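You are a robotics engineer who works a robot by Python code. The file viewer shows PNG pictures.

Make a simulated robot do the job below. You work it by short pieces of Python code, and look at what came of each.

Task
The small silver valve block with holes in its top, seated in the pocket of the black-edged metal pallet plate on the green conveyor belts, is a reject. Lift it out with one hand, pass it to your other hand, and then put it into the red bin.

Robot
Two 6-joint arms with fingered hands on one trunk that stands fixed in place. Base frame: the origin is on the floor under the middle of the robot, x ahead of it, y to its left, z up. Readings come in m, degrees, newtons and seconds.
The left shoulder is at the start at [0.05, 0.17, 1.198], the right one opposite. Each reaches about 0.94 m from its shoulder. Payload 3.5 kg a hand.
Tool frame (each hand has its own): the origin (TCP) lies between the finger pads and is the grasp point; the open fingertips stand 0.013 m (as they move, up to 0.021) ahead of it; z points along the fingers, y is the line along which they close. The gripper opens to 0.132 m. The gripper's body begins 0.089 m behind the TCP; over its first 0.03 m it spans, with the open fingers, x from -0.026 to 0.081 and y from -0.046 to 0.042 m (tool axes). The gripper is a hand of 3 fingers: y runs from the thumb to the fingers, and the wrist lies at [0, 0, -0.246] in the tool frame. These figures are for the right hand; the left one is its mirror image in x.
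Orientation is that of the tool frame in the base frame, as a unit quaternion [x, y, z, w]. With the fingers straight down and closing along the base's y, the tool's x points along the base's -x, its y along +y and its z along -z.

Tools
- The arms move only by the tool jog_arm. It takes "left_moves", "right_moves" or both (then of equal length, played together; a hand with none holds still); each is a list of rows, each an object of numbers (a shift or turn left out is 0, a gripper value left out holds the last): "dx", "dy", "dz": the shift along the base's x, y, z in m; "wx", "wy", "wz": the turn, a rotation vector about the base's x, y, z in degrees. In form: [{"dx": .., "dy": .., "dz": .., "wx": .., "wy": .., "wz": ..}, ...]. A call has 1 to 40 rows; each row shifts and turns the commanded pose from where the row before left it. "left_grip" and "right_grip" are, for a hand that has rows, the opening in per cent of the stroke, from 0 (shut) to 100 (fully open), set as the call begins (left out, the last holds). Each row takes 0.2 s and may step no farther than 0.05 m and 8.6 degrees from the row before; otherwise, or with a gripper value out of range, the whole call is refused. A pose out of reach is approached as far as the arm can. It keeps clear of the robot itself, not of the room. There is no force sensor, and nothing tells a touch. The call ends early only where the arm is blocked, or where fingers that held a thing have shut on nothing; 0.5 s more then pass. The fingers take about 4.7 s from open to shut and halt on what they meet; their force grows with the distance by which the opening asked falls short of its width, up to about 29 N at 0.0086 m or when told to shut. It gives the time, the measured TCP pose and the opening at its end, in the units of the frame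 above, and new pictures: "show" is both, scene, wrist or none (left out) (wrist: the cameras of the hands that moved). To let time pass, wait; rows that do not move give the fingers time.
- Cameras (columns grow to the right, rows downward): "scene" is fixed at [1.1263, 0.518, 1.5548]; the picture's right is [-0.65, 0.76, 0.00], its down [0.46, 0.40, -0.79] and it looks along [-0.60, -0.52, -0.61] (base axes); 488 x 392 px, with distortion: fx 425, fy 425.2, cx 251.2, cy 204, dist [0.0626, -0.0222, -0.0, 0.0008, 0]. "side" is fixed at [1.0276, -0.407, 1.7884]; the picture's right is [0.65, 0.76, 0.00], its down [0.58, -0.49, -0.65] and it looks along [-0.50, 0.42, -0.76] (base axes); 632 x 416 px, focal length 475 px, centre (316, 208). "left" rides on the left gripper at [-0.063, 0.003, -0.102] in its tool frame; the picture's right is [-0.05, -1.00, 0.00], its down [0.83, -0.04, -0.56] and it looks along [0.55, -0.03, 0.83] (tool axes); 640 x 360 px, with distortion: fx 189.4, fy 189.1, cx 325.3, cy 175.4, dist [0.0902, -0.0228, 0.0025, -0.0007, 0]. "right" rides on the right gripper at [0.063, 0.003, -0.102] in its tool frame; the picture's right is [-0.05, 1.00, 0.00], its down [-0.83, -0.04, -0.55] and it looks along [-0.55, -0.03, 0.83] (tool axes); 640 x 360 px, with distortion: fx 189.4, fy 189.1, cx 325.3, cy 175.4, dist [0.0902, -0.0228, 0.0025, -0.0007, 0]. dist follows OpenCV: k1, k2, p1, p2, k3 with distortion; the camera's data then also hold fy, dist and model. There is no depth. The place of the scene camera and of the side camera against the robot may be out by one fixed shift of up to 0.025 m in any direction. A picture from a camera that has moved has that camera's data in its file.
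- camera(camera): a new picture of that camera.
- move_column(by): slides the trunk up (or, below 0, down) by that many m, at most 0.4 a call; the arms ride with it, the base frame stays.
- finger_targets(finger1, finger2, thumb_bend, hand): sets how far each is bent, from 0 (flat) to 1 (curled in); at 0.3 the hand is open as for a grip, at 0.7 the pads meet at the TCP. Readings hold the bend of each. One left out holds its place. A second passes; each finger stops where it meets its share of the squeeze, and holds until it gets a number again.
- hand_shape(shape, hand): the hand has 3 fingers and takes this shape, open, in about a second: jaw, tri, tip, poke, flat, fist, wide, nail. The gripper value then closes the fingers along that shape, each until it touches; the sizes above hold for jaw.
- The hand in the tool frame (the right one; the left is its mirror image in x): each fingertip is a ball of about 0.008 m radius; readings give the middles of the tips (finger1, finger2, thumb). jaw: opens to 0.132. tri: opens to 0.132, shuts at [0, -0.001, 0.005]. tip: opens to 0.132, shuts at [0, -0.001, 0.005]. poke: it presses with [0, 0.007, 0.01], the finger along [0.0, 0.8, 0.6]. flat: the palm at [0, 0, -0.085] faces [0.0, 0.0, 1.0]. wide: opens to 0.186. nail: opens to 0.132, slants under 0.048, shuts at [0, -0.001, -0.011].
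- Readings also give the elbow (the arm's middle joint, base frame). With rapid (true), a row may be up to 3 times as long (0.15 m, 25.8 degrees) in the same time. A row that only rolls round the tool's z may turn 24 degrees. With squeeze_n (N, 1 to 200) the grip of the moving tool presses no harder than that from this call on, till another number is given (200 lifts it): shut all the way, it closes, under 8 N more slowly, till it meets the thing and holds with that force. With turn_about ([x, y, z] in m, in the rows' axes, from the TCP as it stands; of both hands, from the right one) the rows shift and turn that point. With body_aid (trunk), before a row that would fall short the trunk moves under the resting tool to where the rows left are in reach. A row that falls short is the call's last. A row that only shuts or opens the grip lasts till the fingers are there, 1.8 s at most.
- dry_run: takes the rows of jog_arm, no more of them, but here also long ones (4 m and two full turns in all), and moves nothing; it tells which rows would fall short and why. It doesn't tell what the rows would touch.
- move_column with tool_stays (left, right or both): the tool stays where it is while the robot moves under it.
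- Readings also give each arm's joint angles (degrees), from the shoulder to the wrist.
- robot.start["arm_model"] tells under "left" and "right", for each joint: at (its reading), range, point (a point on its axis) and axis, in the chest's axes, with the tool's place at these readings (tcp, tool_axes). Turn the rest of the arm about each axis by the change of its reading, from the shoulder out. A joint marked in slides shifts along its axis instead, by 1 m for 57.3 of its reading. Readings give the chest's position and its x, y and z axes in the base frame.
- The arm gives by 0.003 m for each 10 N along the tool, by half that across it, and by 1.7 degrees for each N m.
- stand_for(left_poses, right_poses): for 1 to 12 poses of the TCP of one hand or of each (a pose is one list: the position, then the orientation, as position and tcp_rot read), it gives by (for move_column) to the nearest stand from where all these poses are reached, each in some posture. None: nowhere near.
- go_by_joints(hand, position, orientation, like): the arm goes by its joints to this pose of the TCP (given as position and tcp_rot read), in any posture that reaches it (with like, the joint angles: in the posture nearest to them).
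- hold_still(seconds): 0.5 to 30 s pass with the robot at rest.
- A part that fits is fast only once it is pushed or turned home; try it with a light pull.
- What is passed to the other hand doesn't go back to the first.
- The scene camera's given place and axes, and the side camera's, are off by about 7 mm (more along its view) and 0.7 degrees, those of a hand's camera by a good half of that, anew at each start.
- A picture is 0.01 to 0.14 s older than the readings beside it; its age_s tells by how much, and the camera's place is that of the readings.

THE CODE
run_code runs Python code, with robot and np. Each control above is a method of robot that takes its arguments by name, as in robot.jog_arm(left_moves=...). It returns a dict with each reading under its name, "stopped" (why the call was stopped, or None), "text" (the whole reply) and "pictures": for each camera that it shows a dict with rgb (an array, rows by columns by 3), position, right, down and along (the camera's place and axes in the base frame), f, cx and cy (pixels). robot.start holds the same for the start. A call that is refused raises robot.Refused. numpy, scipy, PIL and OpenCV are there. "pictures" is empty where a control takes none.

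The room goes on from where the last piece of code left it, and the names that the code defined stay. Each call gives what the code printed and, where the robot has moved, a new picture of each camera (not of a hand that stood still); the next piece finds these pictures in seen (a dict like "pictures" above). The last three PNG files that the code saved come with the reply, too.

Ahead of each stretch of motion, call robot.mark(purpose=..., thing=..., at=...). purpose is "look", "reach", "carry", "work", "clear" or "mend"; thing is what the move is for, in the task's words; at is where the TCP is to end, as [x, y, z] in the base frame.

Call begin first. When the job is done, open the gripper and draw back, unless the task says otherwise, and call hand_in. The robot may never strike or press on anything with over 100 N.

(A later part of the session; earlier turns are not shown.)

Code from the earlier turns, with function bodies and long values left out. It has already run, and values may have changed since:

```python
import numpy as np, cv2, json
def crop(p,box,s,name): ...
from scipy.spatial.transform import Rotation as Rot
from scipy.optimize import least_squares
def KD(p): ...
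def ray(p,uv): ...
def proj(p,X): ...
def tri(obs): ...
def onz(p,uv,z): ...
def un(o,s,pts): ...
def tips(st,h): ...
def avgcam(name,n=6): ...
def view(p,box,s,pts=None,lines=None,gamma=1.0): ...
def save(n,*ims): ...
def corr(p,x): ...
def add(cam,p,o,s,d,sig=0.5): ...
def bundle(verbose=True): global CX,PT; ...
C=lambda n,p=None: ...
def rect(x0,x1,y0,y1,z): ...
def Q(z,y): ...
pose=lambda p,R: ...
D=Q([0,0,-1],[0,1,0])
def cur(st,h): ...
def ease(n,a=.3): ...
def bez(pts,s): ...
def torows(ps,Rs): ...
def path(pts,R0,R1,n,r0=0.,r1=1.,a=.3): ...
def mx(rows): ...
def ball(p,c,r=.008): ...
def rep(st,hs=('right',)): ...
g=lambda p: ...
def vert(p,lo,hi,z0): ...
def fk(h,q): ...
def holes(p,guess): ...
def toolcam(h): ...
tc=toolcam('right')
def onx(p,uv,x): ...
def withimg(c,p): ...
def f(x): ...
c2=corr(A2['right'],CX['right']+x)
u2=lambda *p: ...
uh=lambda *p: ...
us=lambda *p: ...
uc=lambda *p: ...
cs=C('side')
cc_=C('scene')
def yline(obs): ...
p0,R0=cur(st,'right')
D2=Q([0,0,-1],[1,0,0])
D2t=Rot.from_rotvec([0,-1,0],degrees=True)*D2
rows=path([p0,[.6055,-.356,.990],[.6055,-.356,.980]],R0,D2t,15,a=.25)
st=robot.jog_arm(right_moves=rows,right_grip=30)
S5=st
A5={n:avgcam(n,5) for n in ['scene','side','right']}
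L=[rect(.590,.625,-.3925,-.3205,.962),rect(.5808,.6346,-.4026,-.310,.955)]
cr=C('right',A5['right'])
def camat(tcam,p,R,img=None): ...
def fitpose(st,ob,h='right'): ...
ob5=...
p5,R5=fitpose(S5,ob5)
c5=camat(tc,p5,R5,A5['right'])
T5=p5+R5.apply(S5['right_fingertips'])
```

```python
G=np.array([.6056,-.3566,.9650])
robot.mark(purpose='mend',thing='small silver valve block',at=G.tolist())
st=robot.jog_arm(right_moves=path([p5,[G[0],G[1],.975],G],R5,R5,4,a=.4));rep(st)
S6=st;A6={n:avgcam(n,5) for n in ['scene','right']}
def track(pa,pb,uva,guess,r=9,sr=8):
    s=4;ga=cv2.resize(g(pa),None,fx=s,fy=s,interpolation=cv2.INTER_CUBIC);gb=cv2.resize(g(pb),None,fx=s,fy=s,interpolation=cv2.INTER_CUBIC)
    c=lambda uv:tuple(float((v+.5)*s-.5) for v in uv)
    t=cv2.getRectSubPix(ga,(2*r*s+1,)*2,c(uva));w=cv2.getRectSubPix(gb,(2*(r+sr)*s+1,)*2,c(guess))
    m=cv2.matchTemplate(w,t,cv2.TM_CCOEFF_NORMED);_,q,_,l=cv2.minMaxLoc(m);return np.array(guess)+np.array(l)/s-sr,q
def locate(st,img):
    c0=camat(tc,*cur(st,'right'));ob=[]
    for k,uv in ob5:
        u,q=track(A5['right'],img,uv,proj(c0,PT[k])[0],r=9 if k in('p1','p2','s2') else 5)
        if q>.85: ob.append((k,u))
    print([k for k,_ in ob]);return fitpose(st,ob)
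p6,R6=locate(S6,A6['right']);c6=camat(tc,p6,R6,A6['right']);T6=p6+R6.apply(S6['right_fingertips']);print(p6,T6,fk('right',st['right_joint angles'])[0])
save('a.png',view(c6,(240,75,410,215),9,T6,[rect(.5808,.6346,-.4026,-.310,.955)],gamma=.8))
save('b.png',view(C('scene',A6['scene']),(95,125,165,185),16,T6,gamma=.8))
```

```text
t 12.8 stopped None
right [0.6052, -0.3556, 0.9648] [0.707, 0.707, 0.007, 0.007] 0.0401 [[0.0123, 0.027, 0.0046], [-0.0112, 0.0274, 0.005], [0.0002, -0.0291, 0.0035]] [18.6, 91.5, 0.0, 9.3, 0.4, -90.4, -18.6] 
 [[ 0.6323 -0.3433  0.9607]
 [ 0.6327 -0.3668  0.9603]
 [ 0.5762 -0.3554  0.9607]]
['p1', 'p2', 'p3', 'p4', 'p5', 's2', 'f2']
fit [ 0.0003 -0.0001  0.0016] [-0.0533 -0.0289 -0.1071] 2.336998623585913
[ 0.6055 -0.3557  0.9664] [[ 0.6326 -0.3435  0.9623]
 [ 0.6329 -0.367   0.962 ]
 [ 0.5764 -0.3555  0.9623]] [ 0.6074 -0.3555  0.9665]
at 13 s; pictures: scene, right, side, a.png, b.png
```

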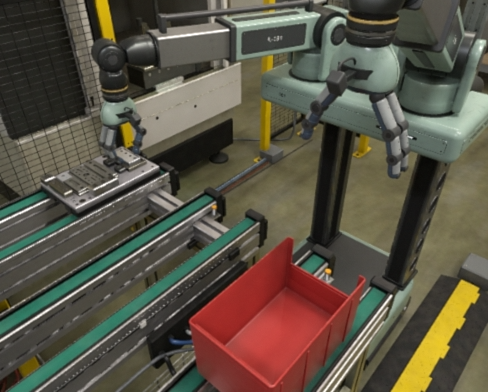

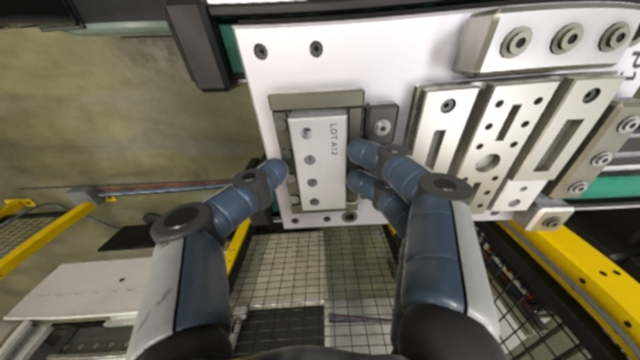

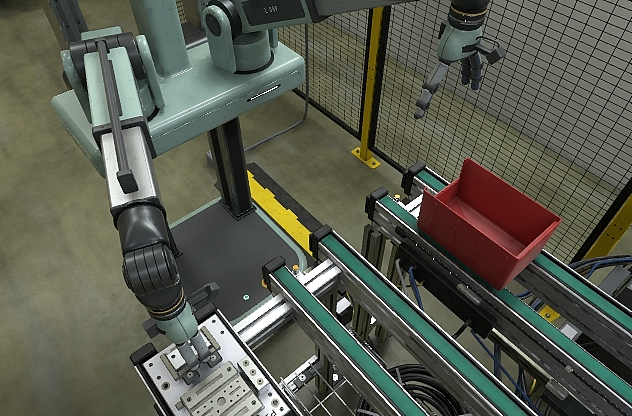

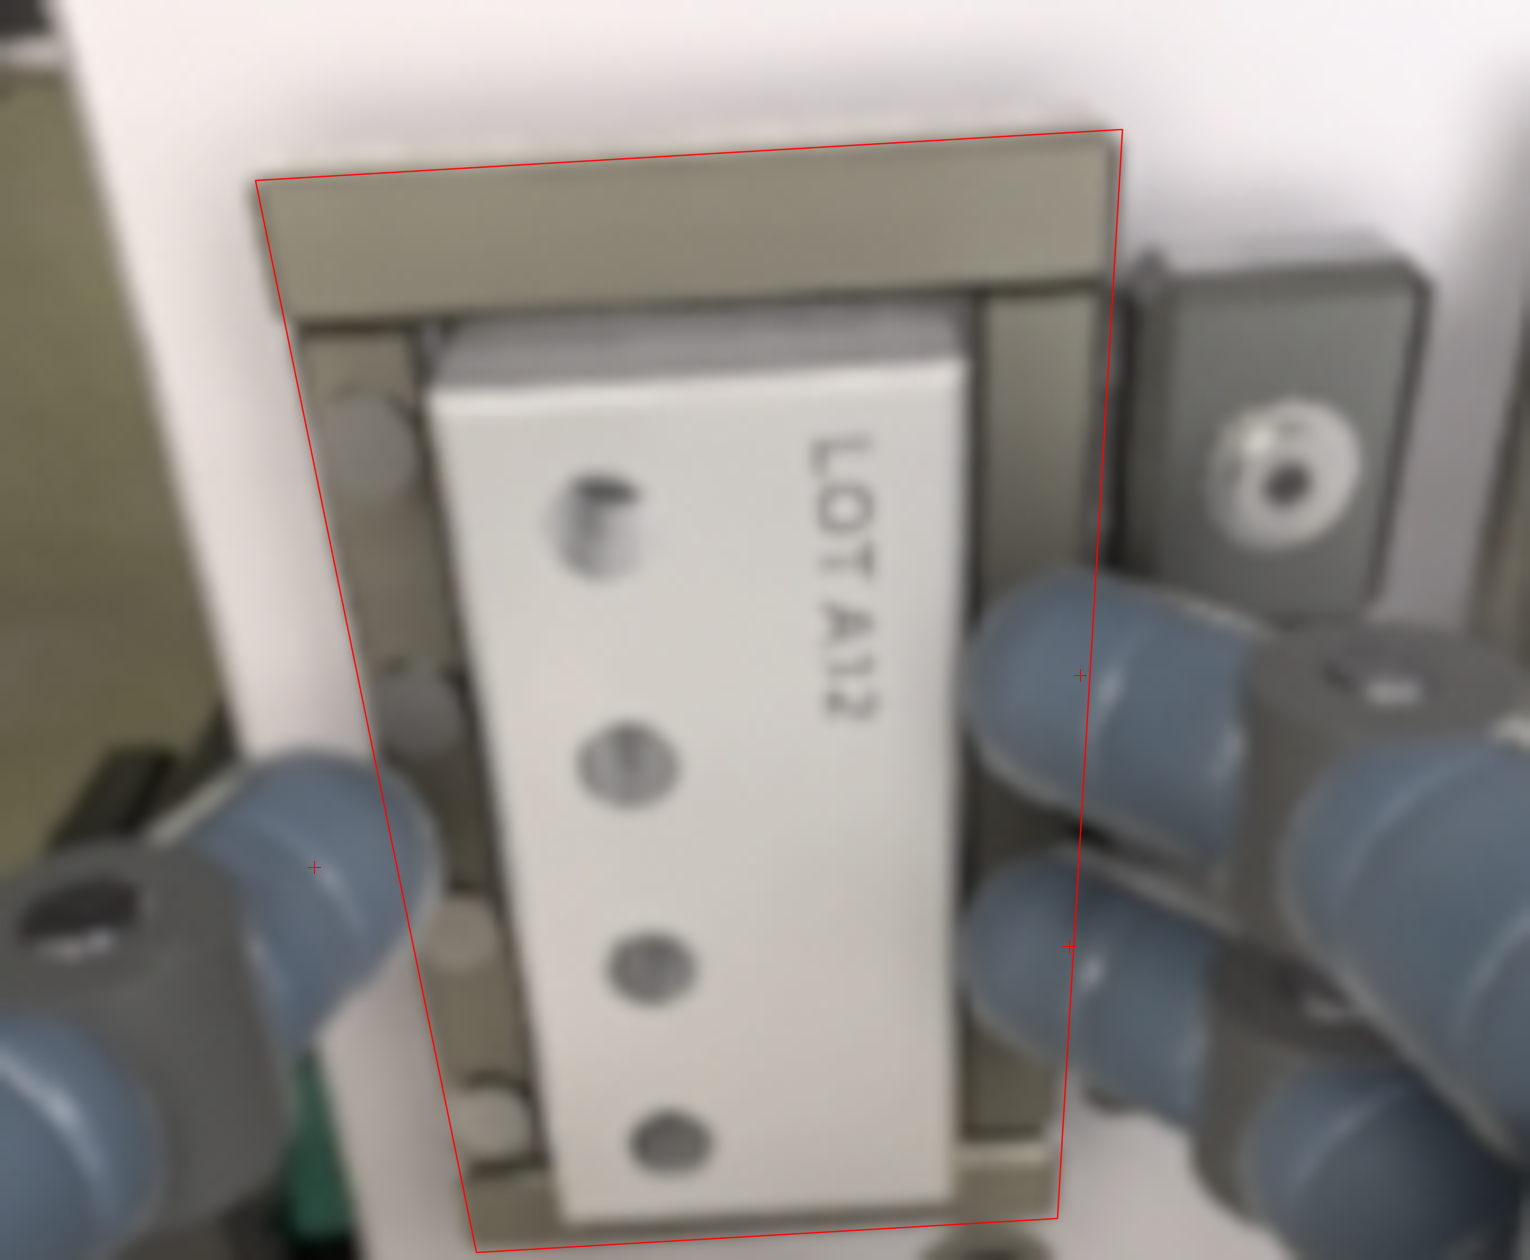

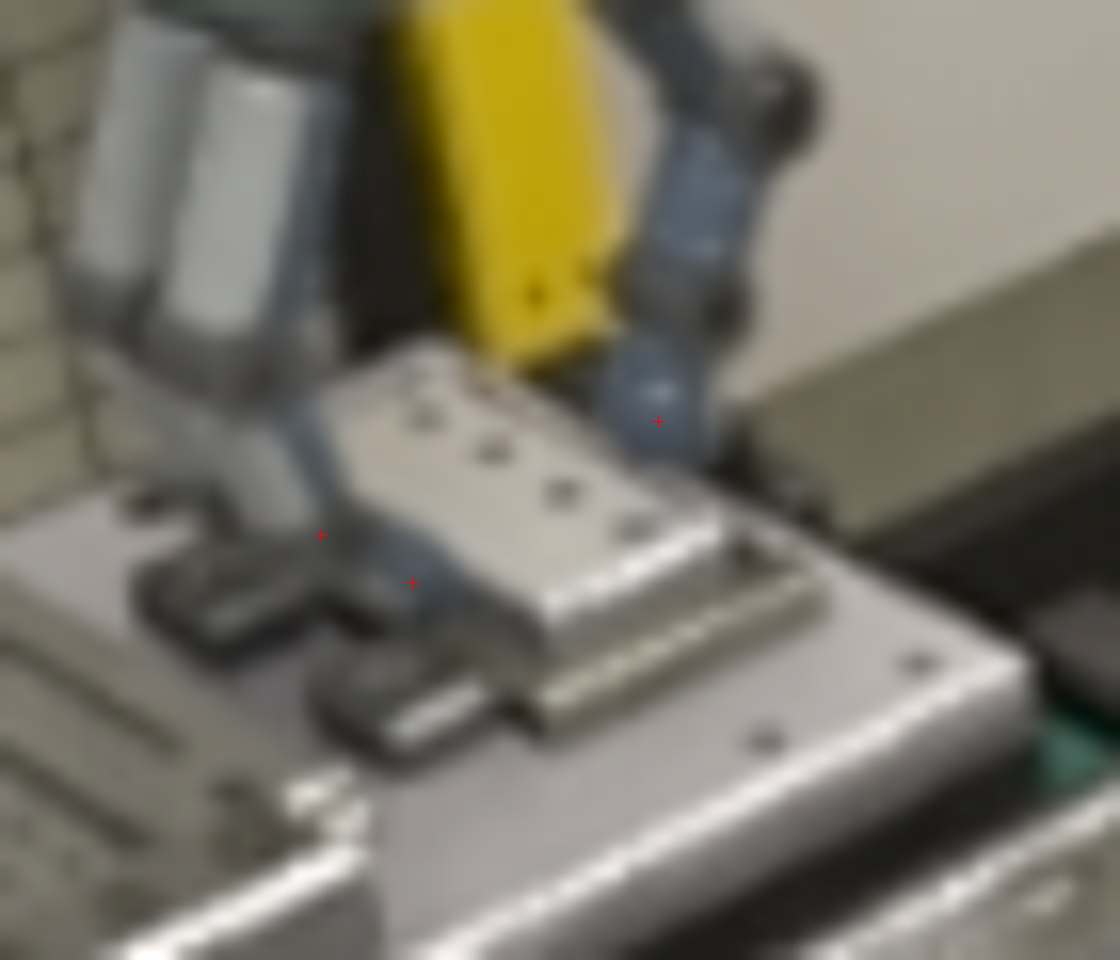

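```python
def shift(pa,pb,uv,r=5):
    s=8;x0,y0=int(uv[0])-r-4,int(uv[1])-r-4
    f=lambda p:cv2.resize(g(p)[y0:y0+2*r+9,x0:x0+2*r+9],None,fx=s,fy=s,interpolation=cv2.INTER_CUBIC)
    a_,b_=f(pa),f(pb);m=cv2.matchTemplate(b_,a_[4*s:-4*s,4*s:-4*s],cv2.TM_CCOEFF_NORMED);_,q,_,l=cv2.minMaxLoc(m);return (np.array(l)-4*s)/s,round(q,2)
for nm,uv in [('thumb tip',(330,880)),('thumb dip',(80,915)),('f1 tip',(1112,690)),('f1 dip',(1385,680)),('f2 tip',(1092,970))]:
    print(nm,shift(A5['right'],A6['right'],un((240,75),9,[uv])[0]))
print('th pip',shift(A5['right'],A6['right'],(180,217),12),'f1 pip',shift(A5['right'],A6['right'],(446,184),8))
print(np.array([onz(c6,uv,.9622) for uv in un((240,75),9,[(426,392),(968,358),(952,1198),(563,1222),(597,527),(628,765),(651,968),(670,1143)])]))
print(onz(c6,un((240,75),9,[(1110,420)])[0],.953),onz(c6,un((240,75),9,[(1160,420)])[0],.9555),onz(c6,un((240,75),9,[(984,420)])[0],.9524),onz(c6,un((240,75),9,[(415,350)])[0],.9524))
```

```text
thumb tip (array([0.25, 0.25]), 0.97)
thumb dip (array([0., 0.]), 1.0)
f1 tip (array([-0.5 ,  0.25]), 0.99)
f1 dip (array([-0.5  ,  0.125]), 0.98)
f2 tip (array([-0.375,  0.   ]), 0.98)
th pip (array([0., 0.]), 1.0) f1 pip (array([0.125, 0.   ]), 0.97)
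[[ 0.5904 -0.3213  0.9622]
 [ 0.6244 -0.3212  0.9622]
 [ 0.624  -0.3927  0.9622]
 [ 0.5904 -0.3927  0.9622]
 [ 0.6    -0.3306  0.9622]
 [ 0.6003 -0.3486  0.9622]
 [ 0.6003 -0.3666  0.9622]
 [ 0.6003 -0.3846  0.9622]]
[ 0.6355 -0.3287  0.953 ] [ 0.6384 -0.3281  0.9555] [ 0.6269 -0.3283  0.9524] [ 0.5883 -0.3213  0.9524]
at 13 s; pictures: none, as the robot has not moved
```

```python
robot.mark(purpose='mend',thing='small silver valve block',at=[.606,-.3566,.965])
st=robot.jog_arm(right_moves=[{'dy':-.0008,'dx':.0004},{'dz':-.0007},{},{},{}],right_grip=0,squeeze_n=12);rep(st)
S7=st;A7={n:avgcam(n,5) for n in ['scene','right']}
p7,R7=locate(S7,A7['right']);c7=camat(tc,p7,R7,A7['right']);T7=p7+R7.apply(S7['right_fingertips']);print(p7,T7,fk('right',st['right_joint angles'])[0])
save('a.png',view(c7,(240,75,410,215),9,T7,[rect(.5808,.6346,-.4026,-.310,.955)],gamma=.8))
save('b.png',view(C('scene',A7['scene']),(95,125,165,185),16,T7,gamma=.8))
```

```text
t 14.8 stopped None
right [0.6057, -0.3559, 0.9645] [0.708, 0.706, 0.008, 0.006] 0.0312 [[0.0121, 0.0231, 0.0047], [-0.0119, 0.0228, 0.0051], [-0.0001, -0.0246, 0.0044]] [18.7, 91.4, 0.0, 9.4, 0.4, -90.4, -18.6] 
 [[ 0.6289 -0.3439  0.9603]
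 [ 0.6286 -0.3679  0.9598]
 [ 0.5812 -0.3559  0.9596]]
['p1', 'p2', 'p3', 'p4', 'p5', 's2', 'f2']
fit [ 0.0004 -0.0002  0.0016] [-0.0616 -0.012   0.0441] 2.724920367418804
[ 0.6061 -0.3561  0.9661] [[ 0.6293 -0.344   0.9618]
 [ 0.629  -0.368   0.9614]
 [ 0.5816 -0.3561  0.9612]] [ 0.6084 -0.3569  0.9655]
at 15 s; pictures: scene, right, side, a.png, b.png
```

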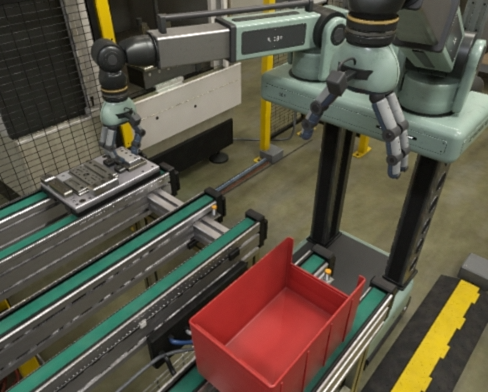

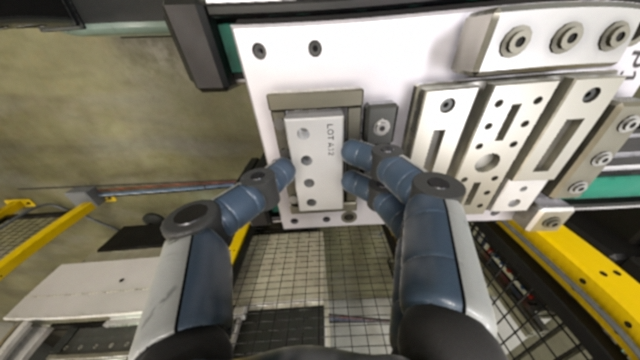

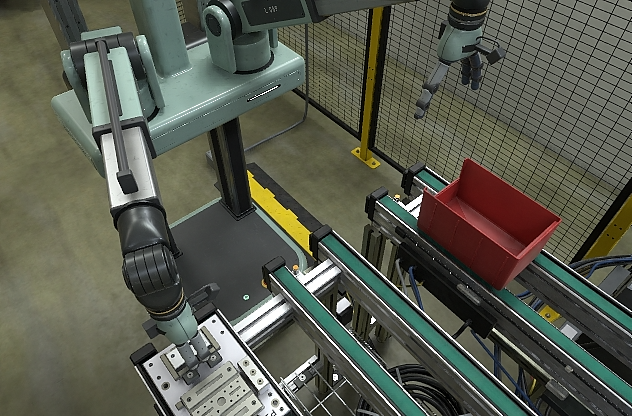

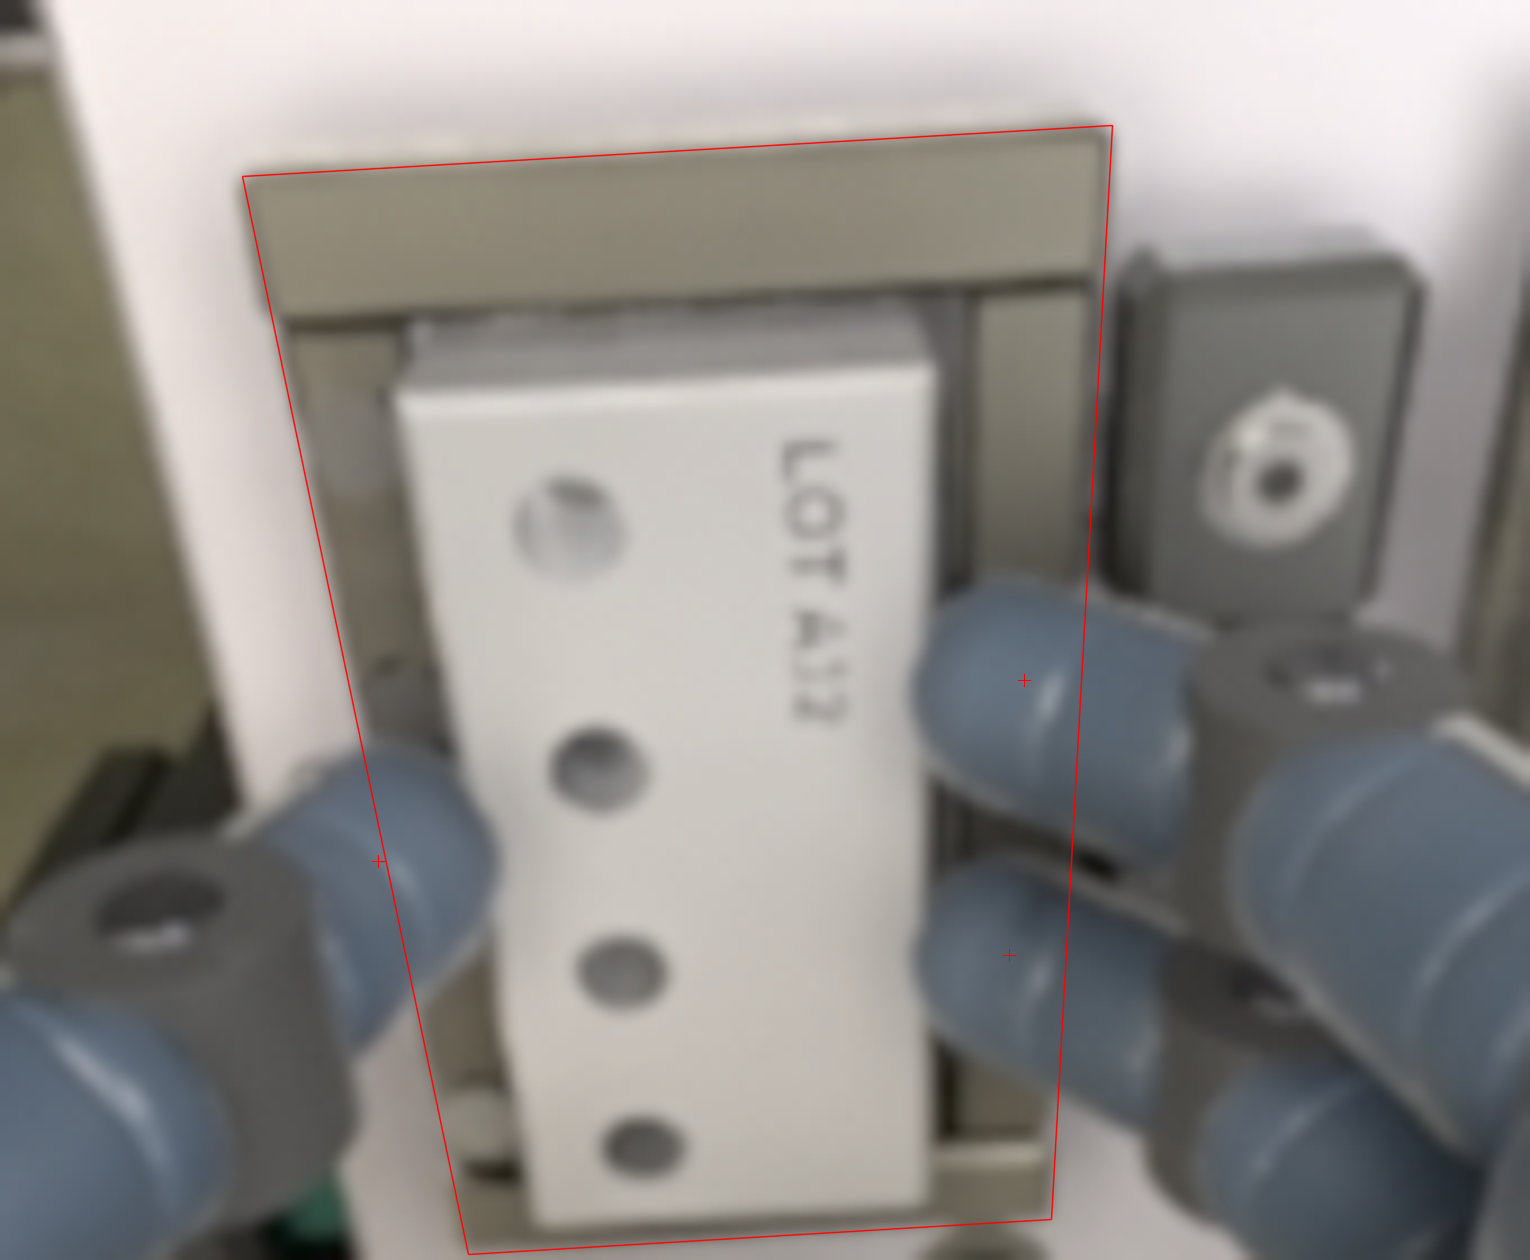

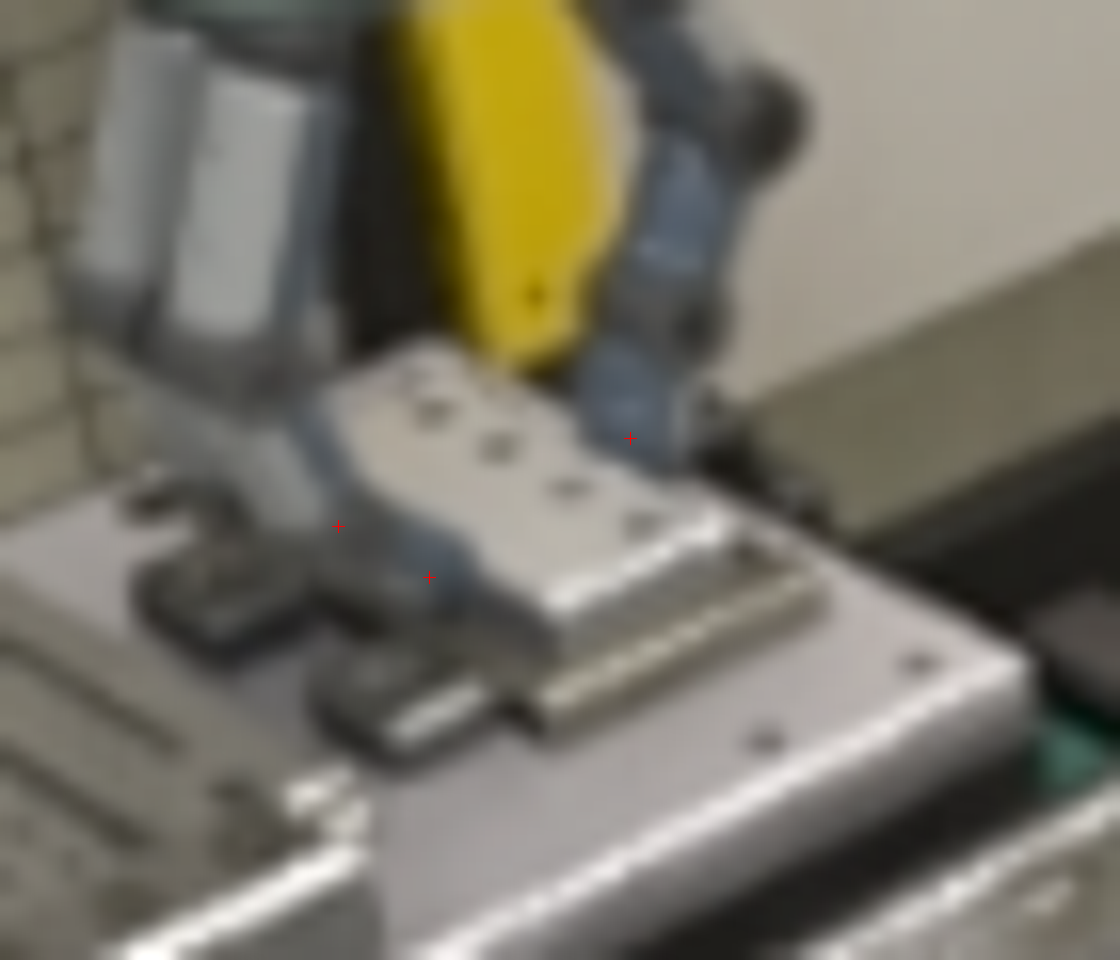

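```python
robot.mark(purpose='carry',thing='small silver valve block',at=[.6067,-.3566,.984])
st=robot.jog_arm(right_moves=[{'dz':.002,'dx':.0005},{'dz':.003},{'dz':.004},{'dz':.005},{'dz':.005}]);rep(st)
S8=st;A8={n:avgcam(n,5) for n in ['scene','right']}
feat=[(nm,un((240,75),9,[uv])[0]) for nm,uv in [('LOT',(812,510)),('A12',(818,670)),('h4',(570,528)),('h3',(598,770)),('h2',(622,972)),('h1',(643,1147))]]
for nm,uv in feat: print(nm,shift(A7['right'],A8['right'],uv,7))
save('a.png',view(A8['right'],(240,75,410,215),9,gamma=.8))
save('b.png',view(C('scene',A8['scene']),(95,115,165,185),14,tips(st,'right'),gamma=.8))
```

```text
t 16.4 stopped None
right [0.6077, -0.3566, 0.9822] [0.707, 0.707, 0.006, 0.005] 0.0296 [[0.0121, 0.0231, 0.0047], [-0.0119, 0.0228, 0.0051], [0.0003, -0.0234, 0.0036]] [18.7, 93.2, 0.0, 9.5, 0.3, -92.3, -18.7] 
 [[ 0.6309 -0.3445  0.9779]
 [ 0.6306 -0.3685  0.9774]
 [ 0.5844 -0.3563  0.9782]]
LOT (array([ 0.375, -0.25 ]), 0.97)
A12 (array([ 0.625, -0.5  ]), 0.94)
h4 (array([0.375, 0.   ]), 0.95)
h3 (array([ 1.125, -0.25 ]), 0.97)
h2 (array([ 0.5  , -0.375]), 1.0)
h1 (array([ 0.625, -0.375]), 1.0)
at 16 s; pictures: scene, right, side, a.png, b.png
```

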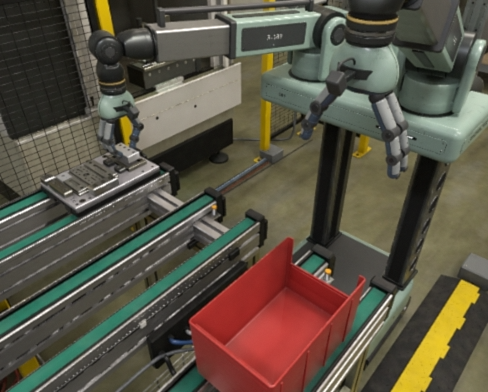

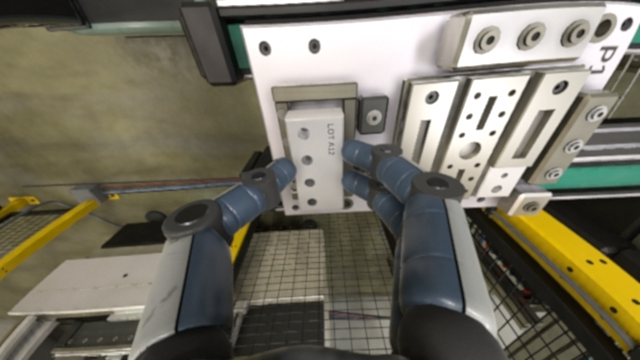

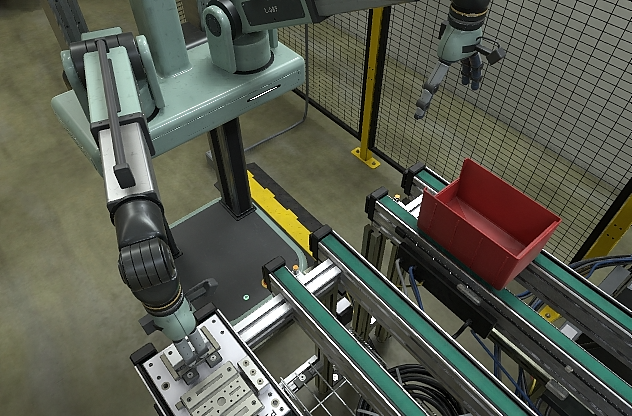

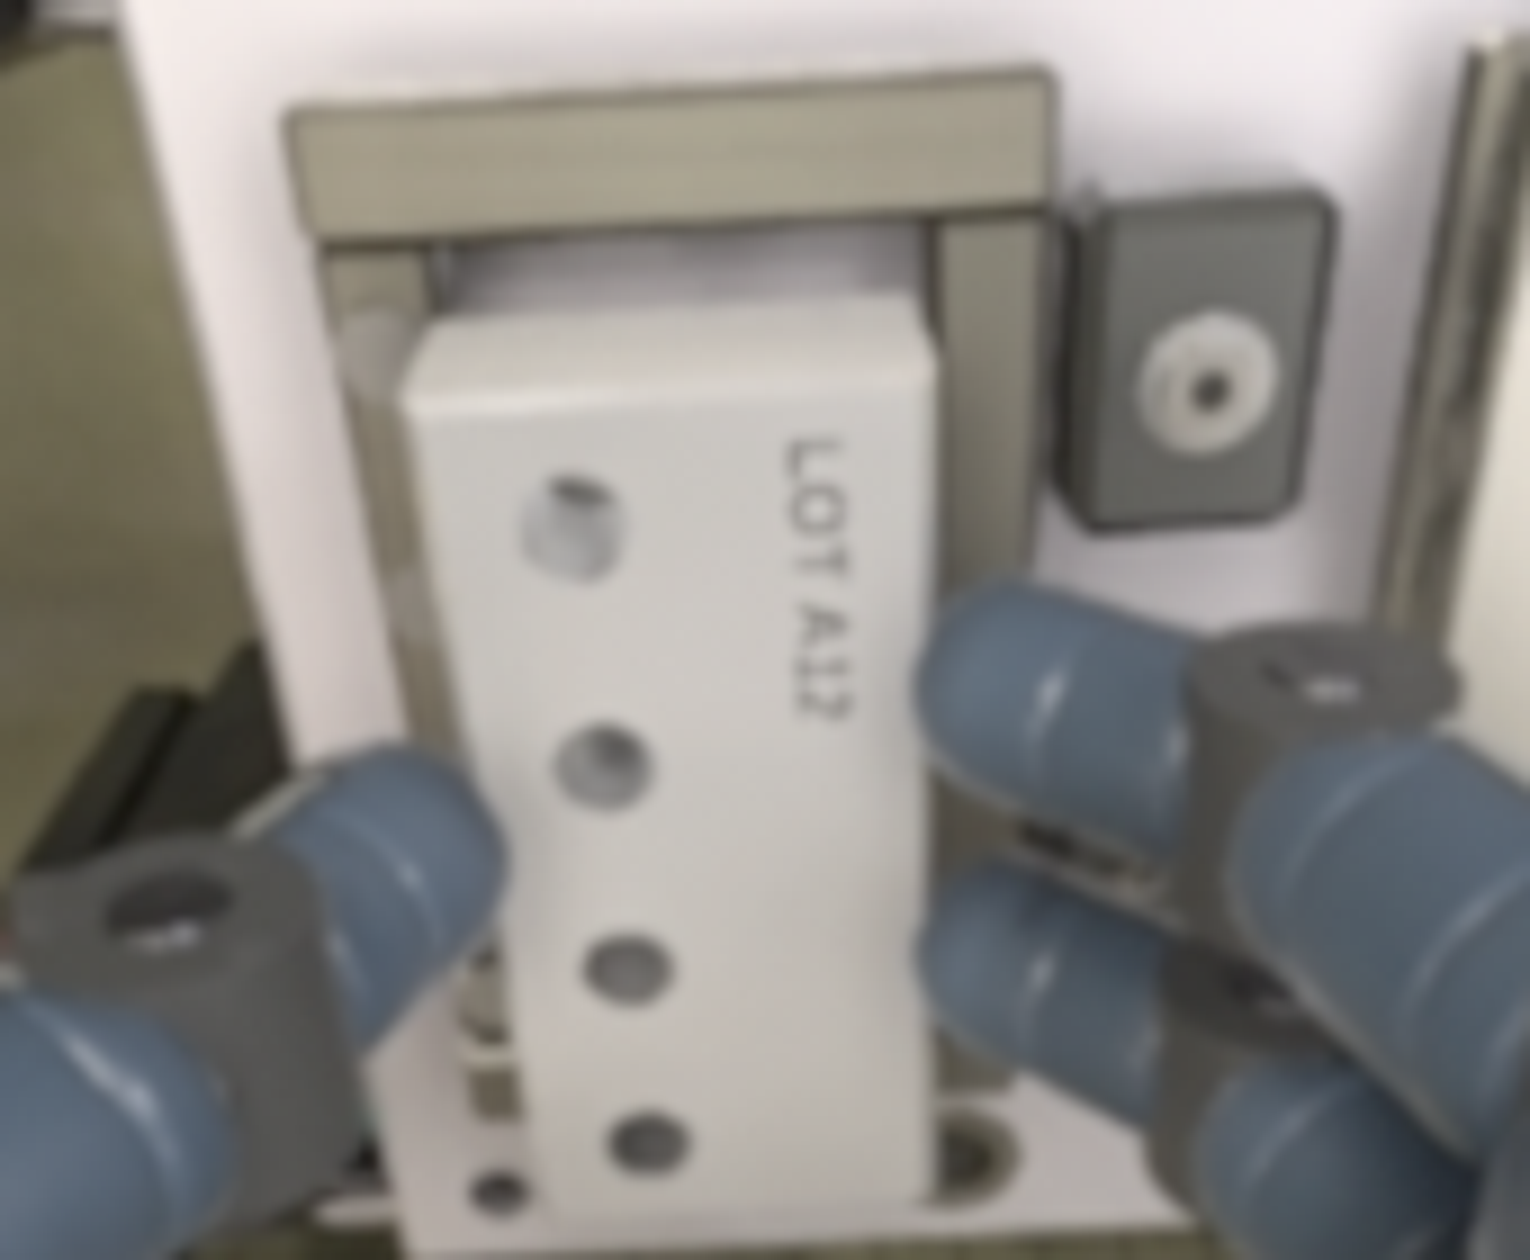

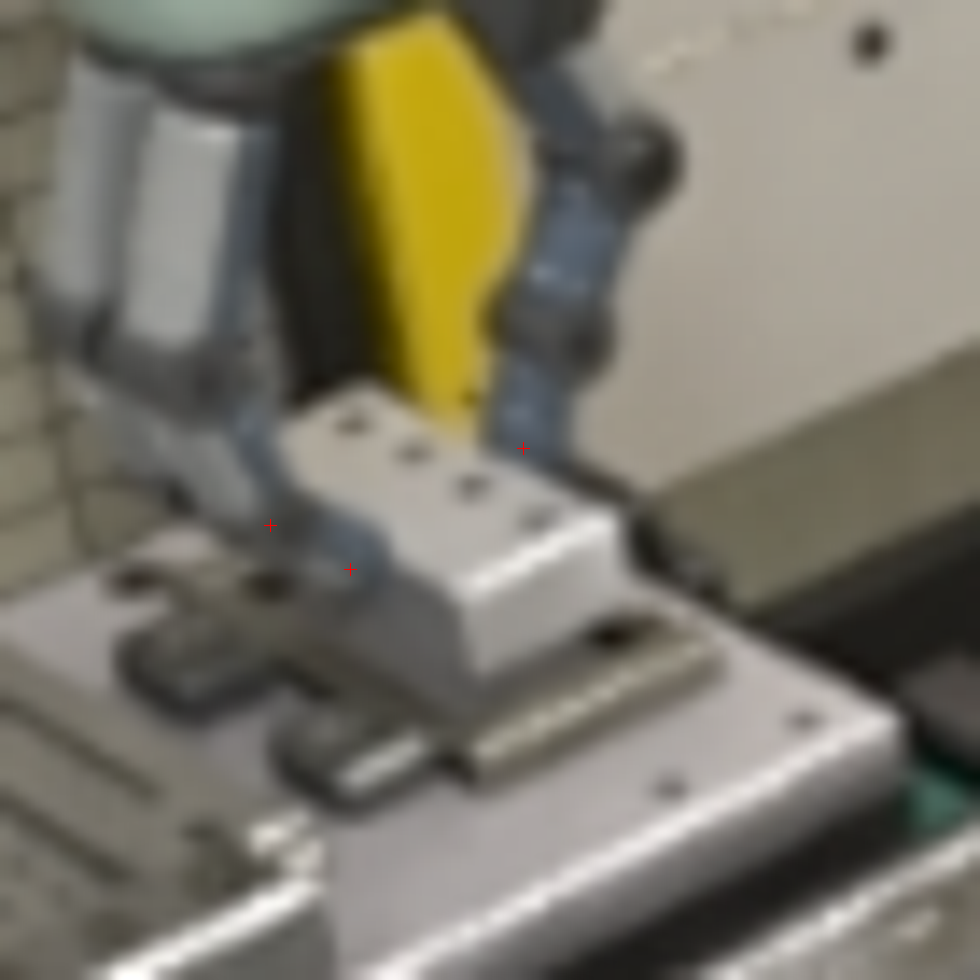

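```python
pl,Rl=cur(st,'left');LH=Q([0,-1,0],[0,0,-1]);PLW=np.array([.58,.005,1.13])
rows=path([pl,[.60,.14,1.15],PLW],D,LH,15,a=.25);print(mx(rows))
t_=robot.dry_run(left_moves=rows)['text'];print(t_)
assert t_.startswith('every row')
robot.mark(purpose='reach',thing='small silver valve block',at=PLW.tolist())
st=robot.jog_arm(left_moves=rows,left_grip=68);rep(st,('right','left'))
S9=st;A9={n:avgcam(n,5) for n in ['scene','right','left','side']}
for nm,uv in feat: print(nm,shift(A8['right'],A9['right'],uv,7))
```

```text
(np.float64(0.023728696228010035), np.float64(7.807228915662918))
every row is in reach
left fingertips at the last pose, as now bent (base frame): [[0.591, 0.0, 1.058], [0.567, 0.0, 1.058], [0.579, 0.001, 1.207]]
t 20.2 stopped None
right [0.6076, -0.3569, 0.9821] [0.707, 0.707, 0.006, 0.005] 0.0296 [[0.0121, 0.0231, 0.0047], [-0.0119, 0.0228, 0.0051], [0.0003, -0.0234, 0.0036]] [18.7, 93.2, 0.0, 9.5, 0.3, -92.3, -18.7] 
 [[ 0.6308 -0.3448  0.9778]
 [ 0.6305 -0.3688  0.9773]
 [ 0.5843 -0.3566  0.9781]]
left [0.5805, 0.0044, 1.1298] [0.001, 0.709, -0.706, -0.001] 0.0883 [[-0.0121, 0.0519, 0.0053], [0.0119, 0.0516, 0.0063], [0.0, -0.0538, 0.0047]] [8.8, 83.0, 0.0, 6.9, 88.7, -98.9, 83.0] 
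 [[ 0.5926 -0.0007  1.0779]
 [ 0.5686 -0.0016  1.0782]
 [ 0.5805 -0.0005  1.1836]]
LOT (array([0., 0.]), 1.0)
A12 (array([0., 0.]), 1.0)
h4 (array([0., 0.]), 1.0)
h3 (array([0., 0.]), 1.0)
h2 (array([0., 0.]), 1.0)
h1 (array([0., 0.]), 1.0)
at 20 s; pictures: scene, left, side
```

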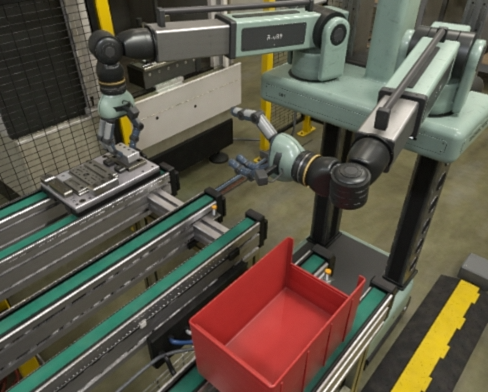

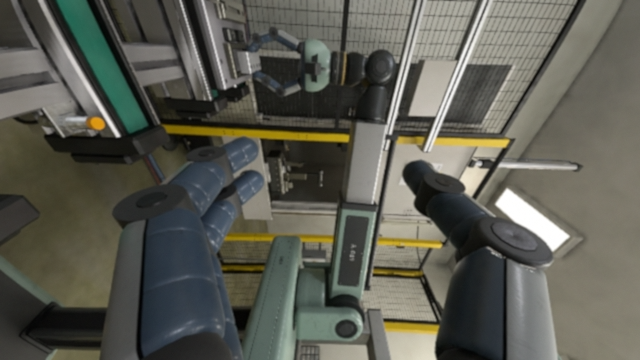

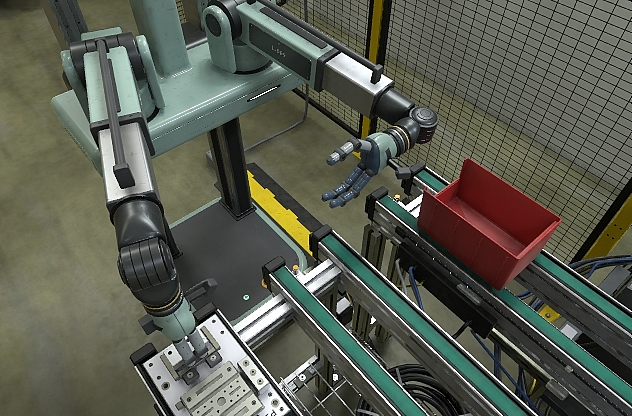

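```python
save('c.png',view(A9['left'],(220,20,310,105),11,gamma=.8))
p0,R0=cur(st,'right');RH2=Rot.from_rotvec([90,0,0],degrees=True)*R0;PRH=np.array([.5805,-.048,1.130])
rows=path([p0,p0+[0,0,.13],[.585,-.25,1.13],PRH],R0,RH2,18,r0=.04,r1=.92,a=.27);print(mx(rows))
t_=robot.dry_run(right_moves=rows)['text'];print(t_)
assert t_.startswith('every row')
robot.mark(purpose='carry',thing='small silver valve block',at=PRH.tolist())
st=robot.jog_arm(right_moves=rows);rep(st,('right','left'))
S10=st;A10={n:avgcam(n,5) for n in ['scene','right','left','side']}
for nm,uv in feat: print(nm,shift(A9['right'],A10['right'],uv,7))
tl=toolcam('left')
def box(p,R,c,h):
    V=lambda a,b,d:p+R.apply(np.array(c)+np.array(h)*[a,b,d])
    q=[(-1,-1),(1,-1),(1,1),(-1,1),(-1,-1)]
    return [[V(a,b,d) for a,b in q] for d in(-1,1)]+[[V(a,b,-1),V(a,b,1)] for a,b in q[:4]]
BX=box(*cur(st,'right'),[-.001,0,.0135],[.036,.017,.009]);TT=np.vstack([tips(st,'right'),tips(st,'left')])
save('a.png',view(camat(tl,*cur(st,'left'),A10['left']),(210,70,440,230),7,TT,BX,gamma=.8))
save('b.png',view(camat(tc,*cur(st,'right'),A10['right']),(230,50,410,230),6,TT,BX,gamma=.8))
```

```text
(np.float64(0.03708055538837534), np.float64(7.57575757575785))
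every row is in reach
right fingertips at the last pose, as now bent (base frame): [[0.603, -0.044, 1.142], [0.603, -0.044, 1.118], [0.557, -0.044, 1.13]]
t 24.3 stopped None
right [0.5812, -0.0483, 1.1293] [0.504, 0.495, 0.504, -0.497] 0.0296 [[0.0121, 0.0231, 0.0047], [-0.0119, 0.0228, 0.0051], [0.0003, -0.0234, 0.0036]] [13.3, 83.0, 0.0, 7.2, 88.5, -102.4, -7.1] 
 [[ 0.6044 -0.044   1.1414]
 [ 0.6041 -0.0435  1.1174]
 [ 0.5579 -0.0443  1.1297]]
left [0.5789, 0.0049, 1.1299] [0.001, 0.709, -0.706, -0.001] 0.0883 [[-0.0121, 0.0519, 0.0053], [0.0119, 0.0516, 0.0063], [0.0, -0.0538, 0.0047]] [8.8, 83.0, 0.0, 6.9, 88.7, -98.9, 83.0] 
 [[ 0.591  -0.0002  1.078 ]
 [ 0.567  -0.0011  1.0783]
 [ 0.5789 -0.      1.1837]]
LOT (array([0.125, 0.   ]), 0.99)
A12 (array([0.125, 0.125]), 0.98)
h4 (array([-0.125,  0.75 ]), 0.87)
h3 (array([0.125, 0.125]), 0.98)
h2 (array([0.   , 0.375]), 0.99)
h1 (array([0.375, 0.5  ]), 0.99)
at 24 s; pictures: scene, right, side, c.png, a.png, b.png
```

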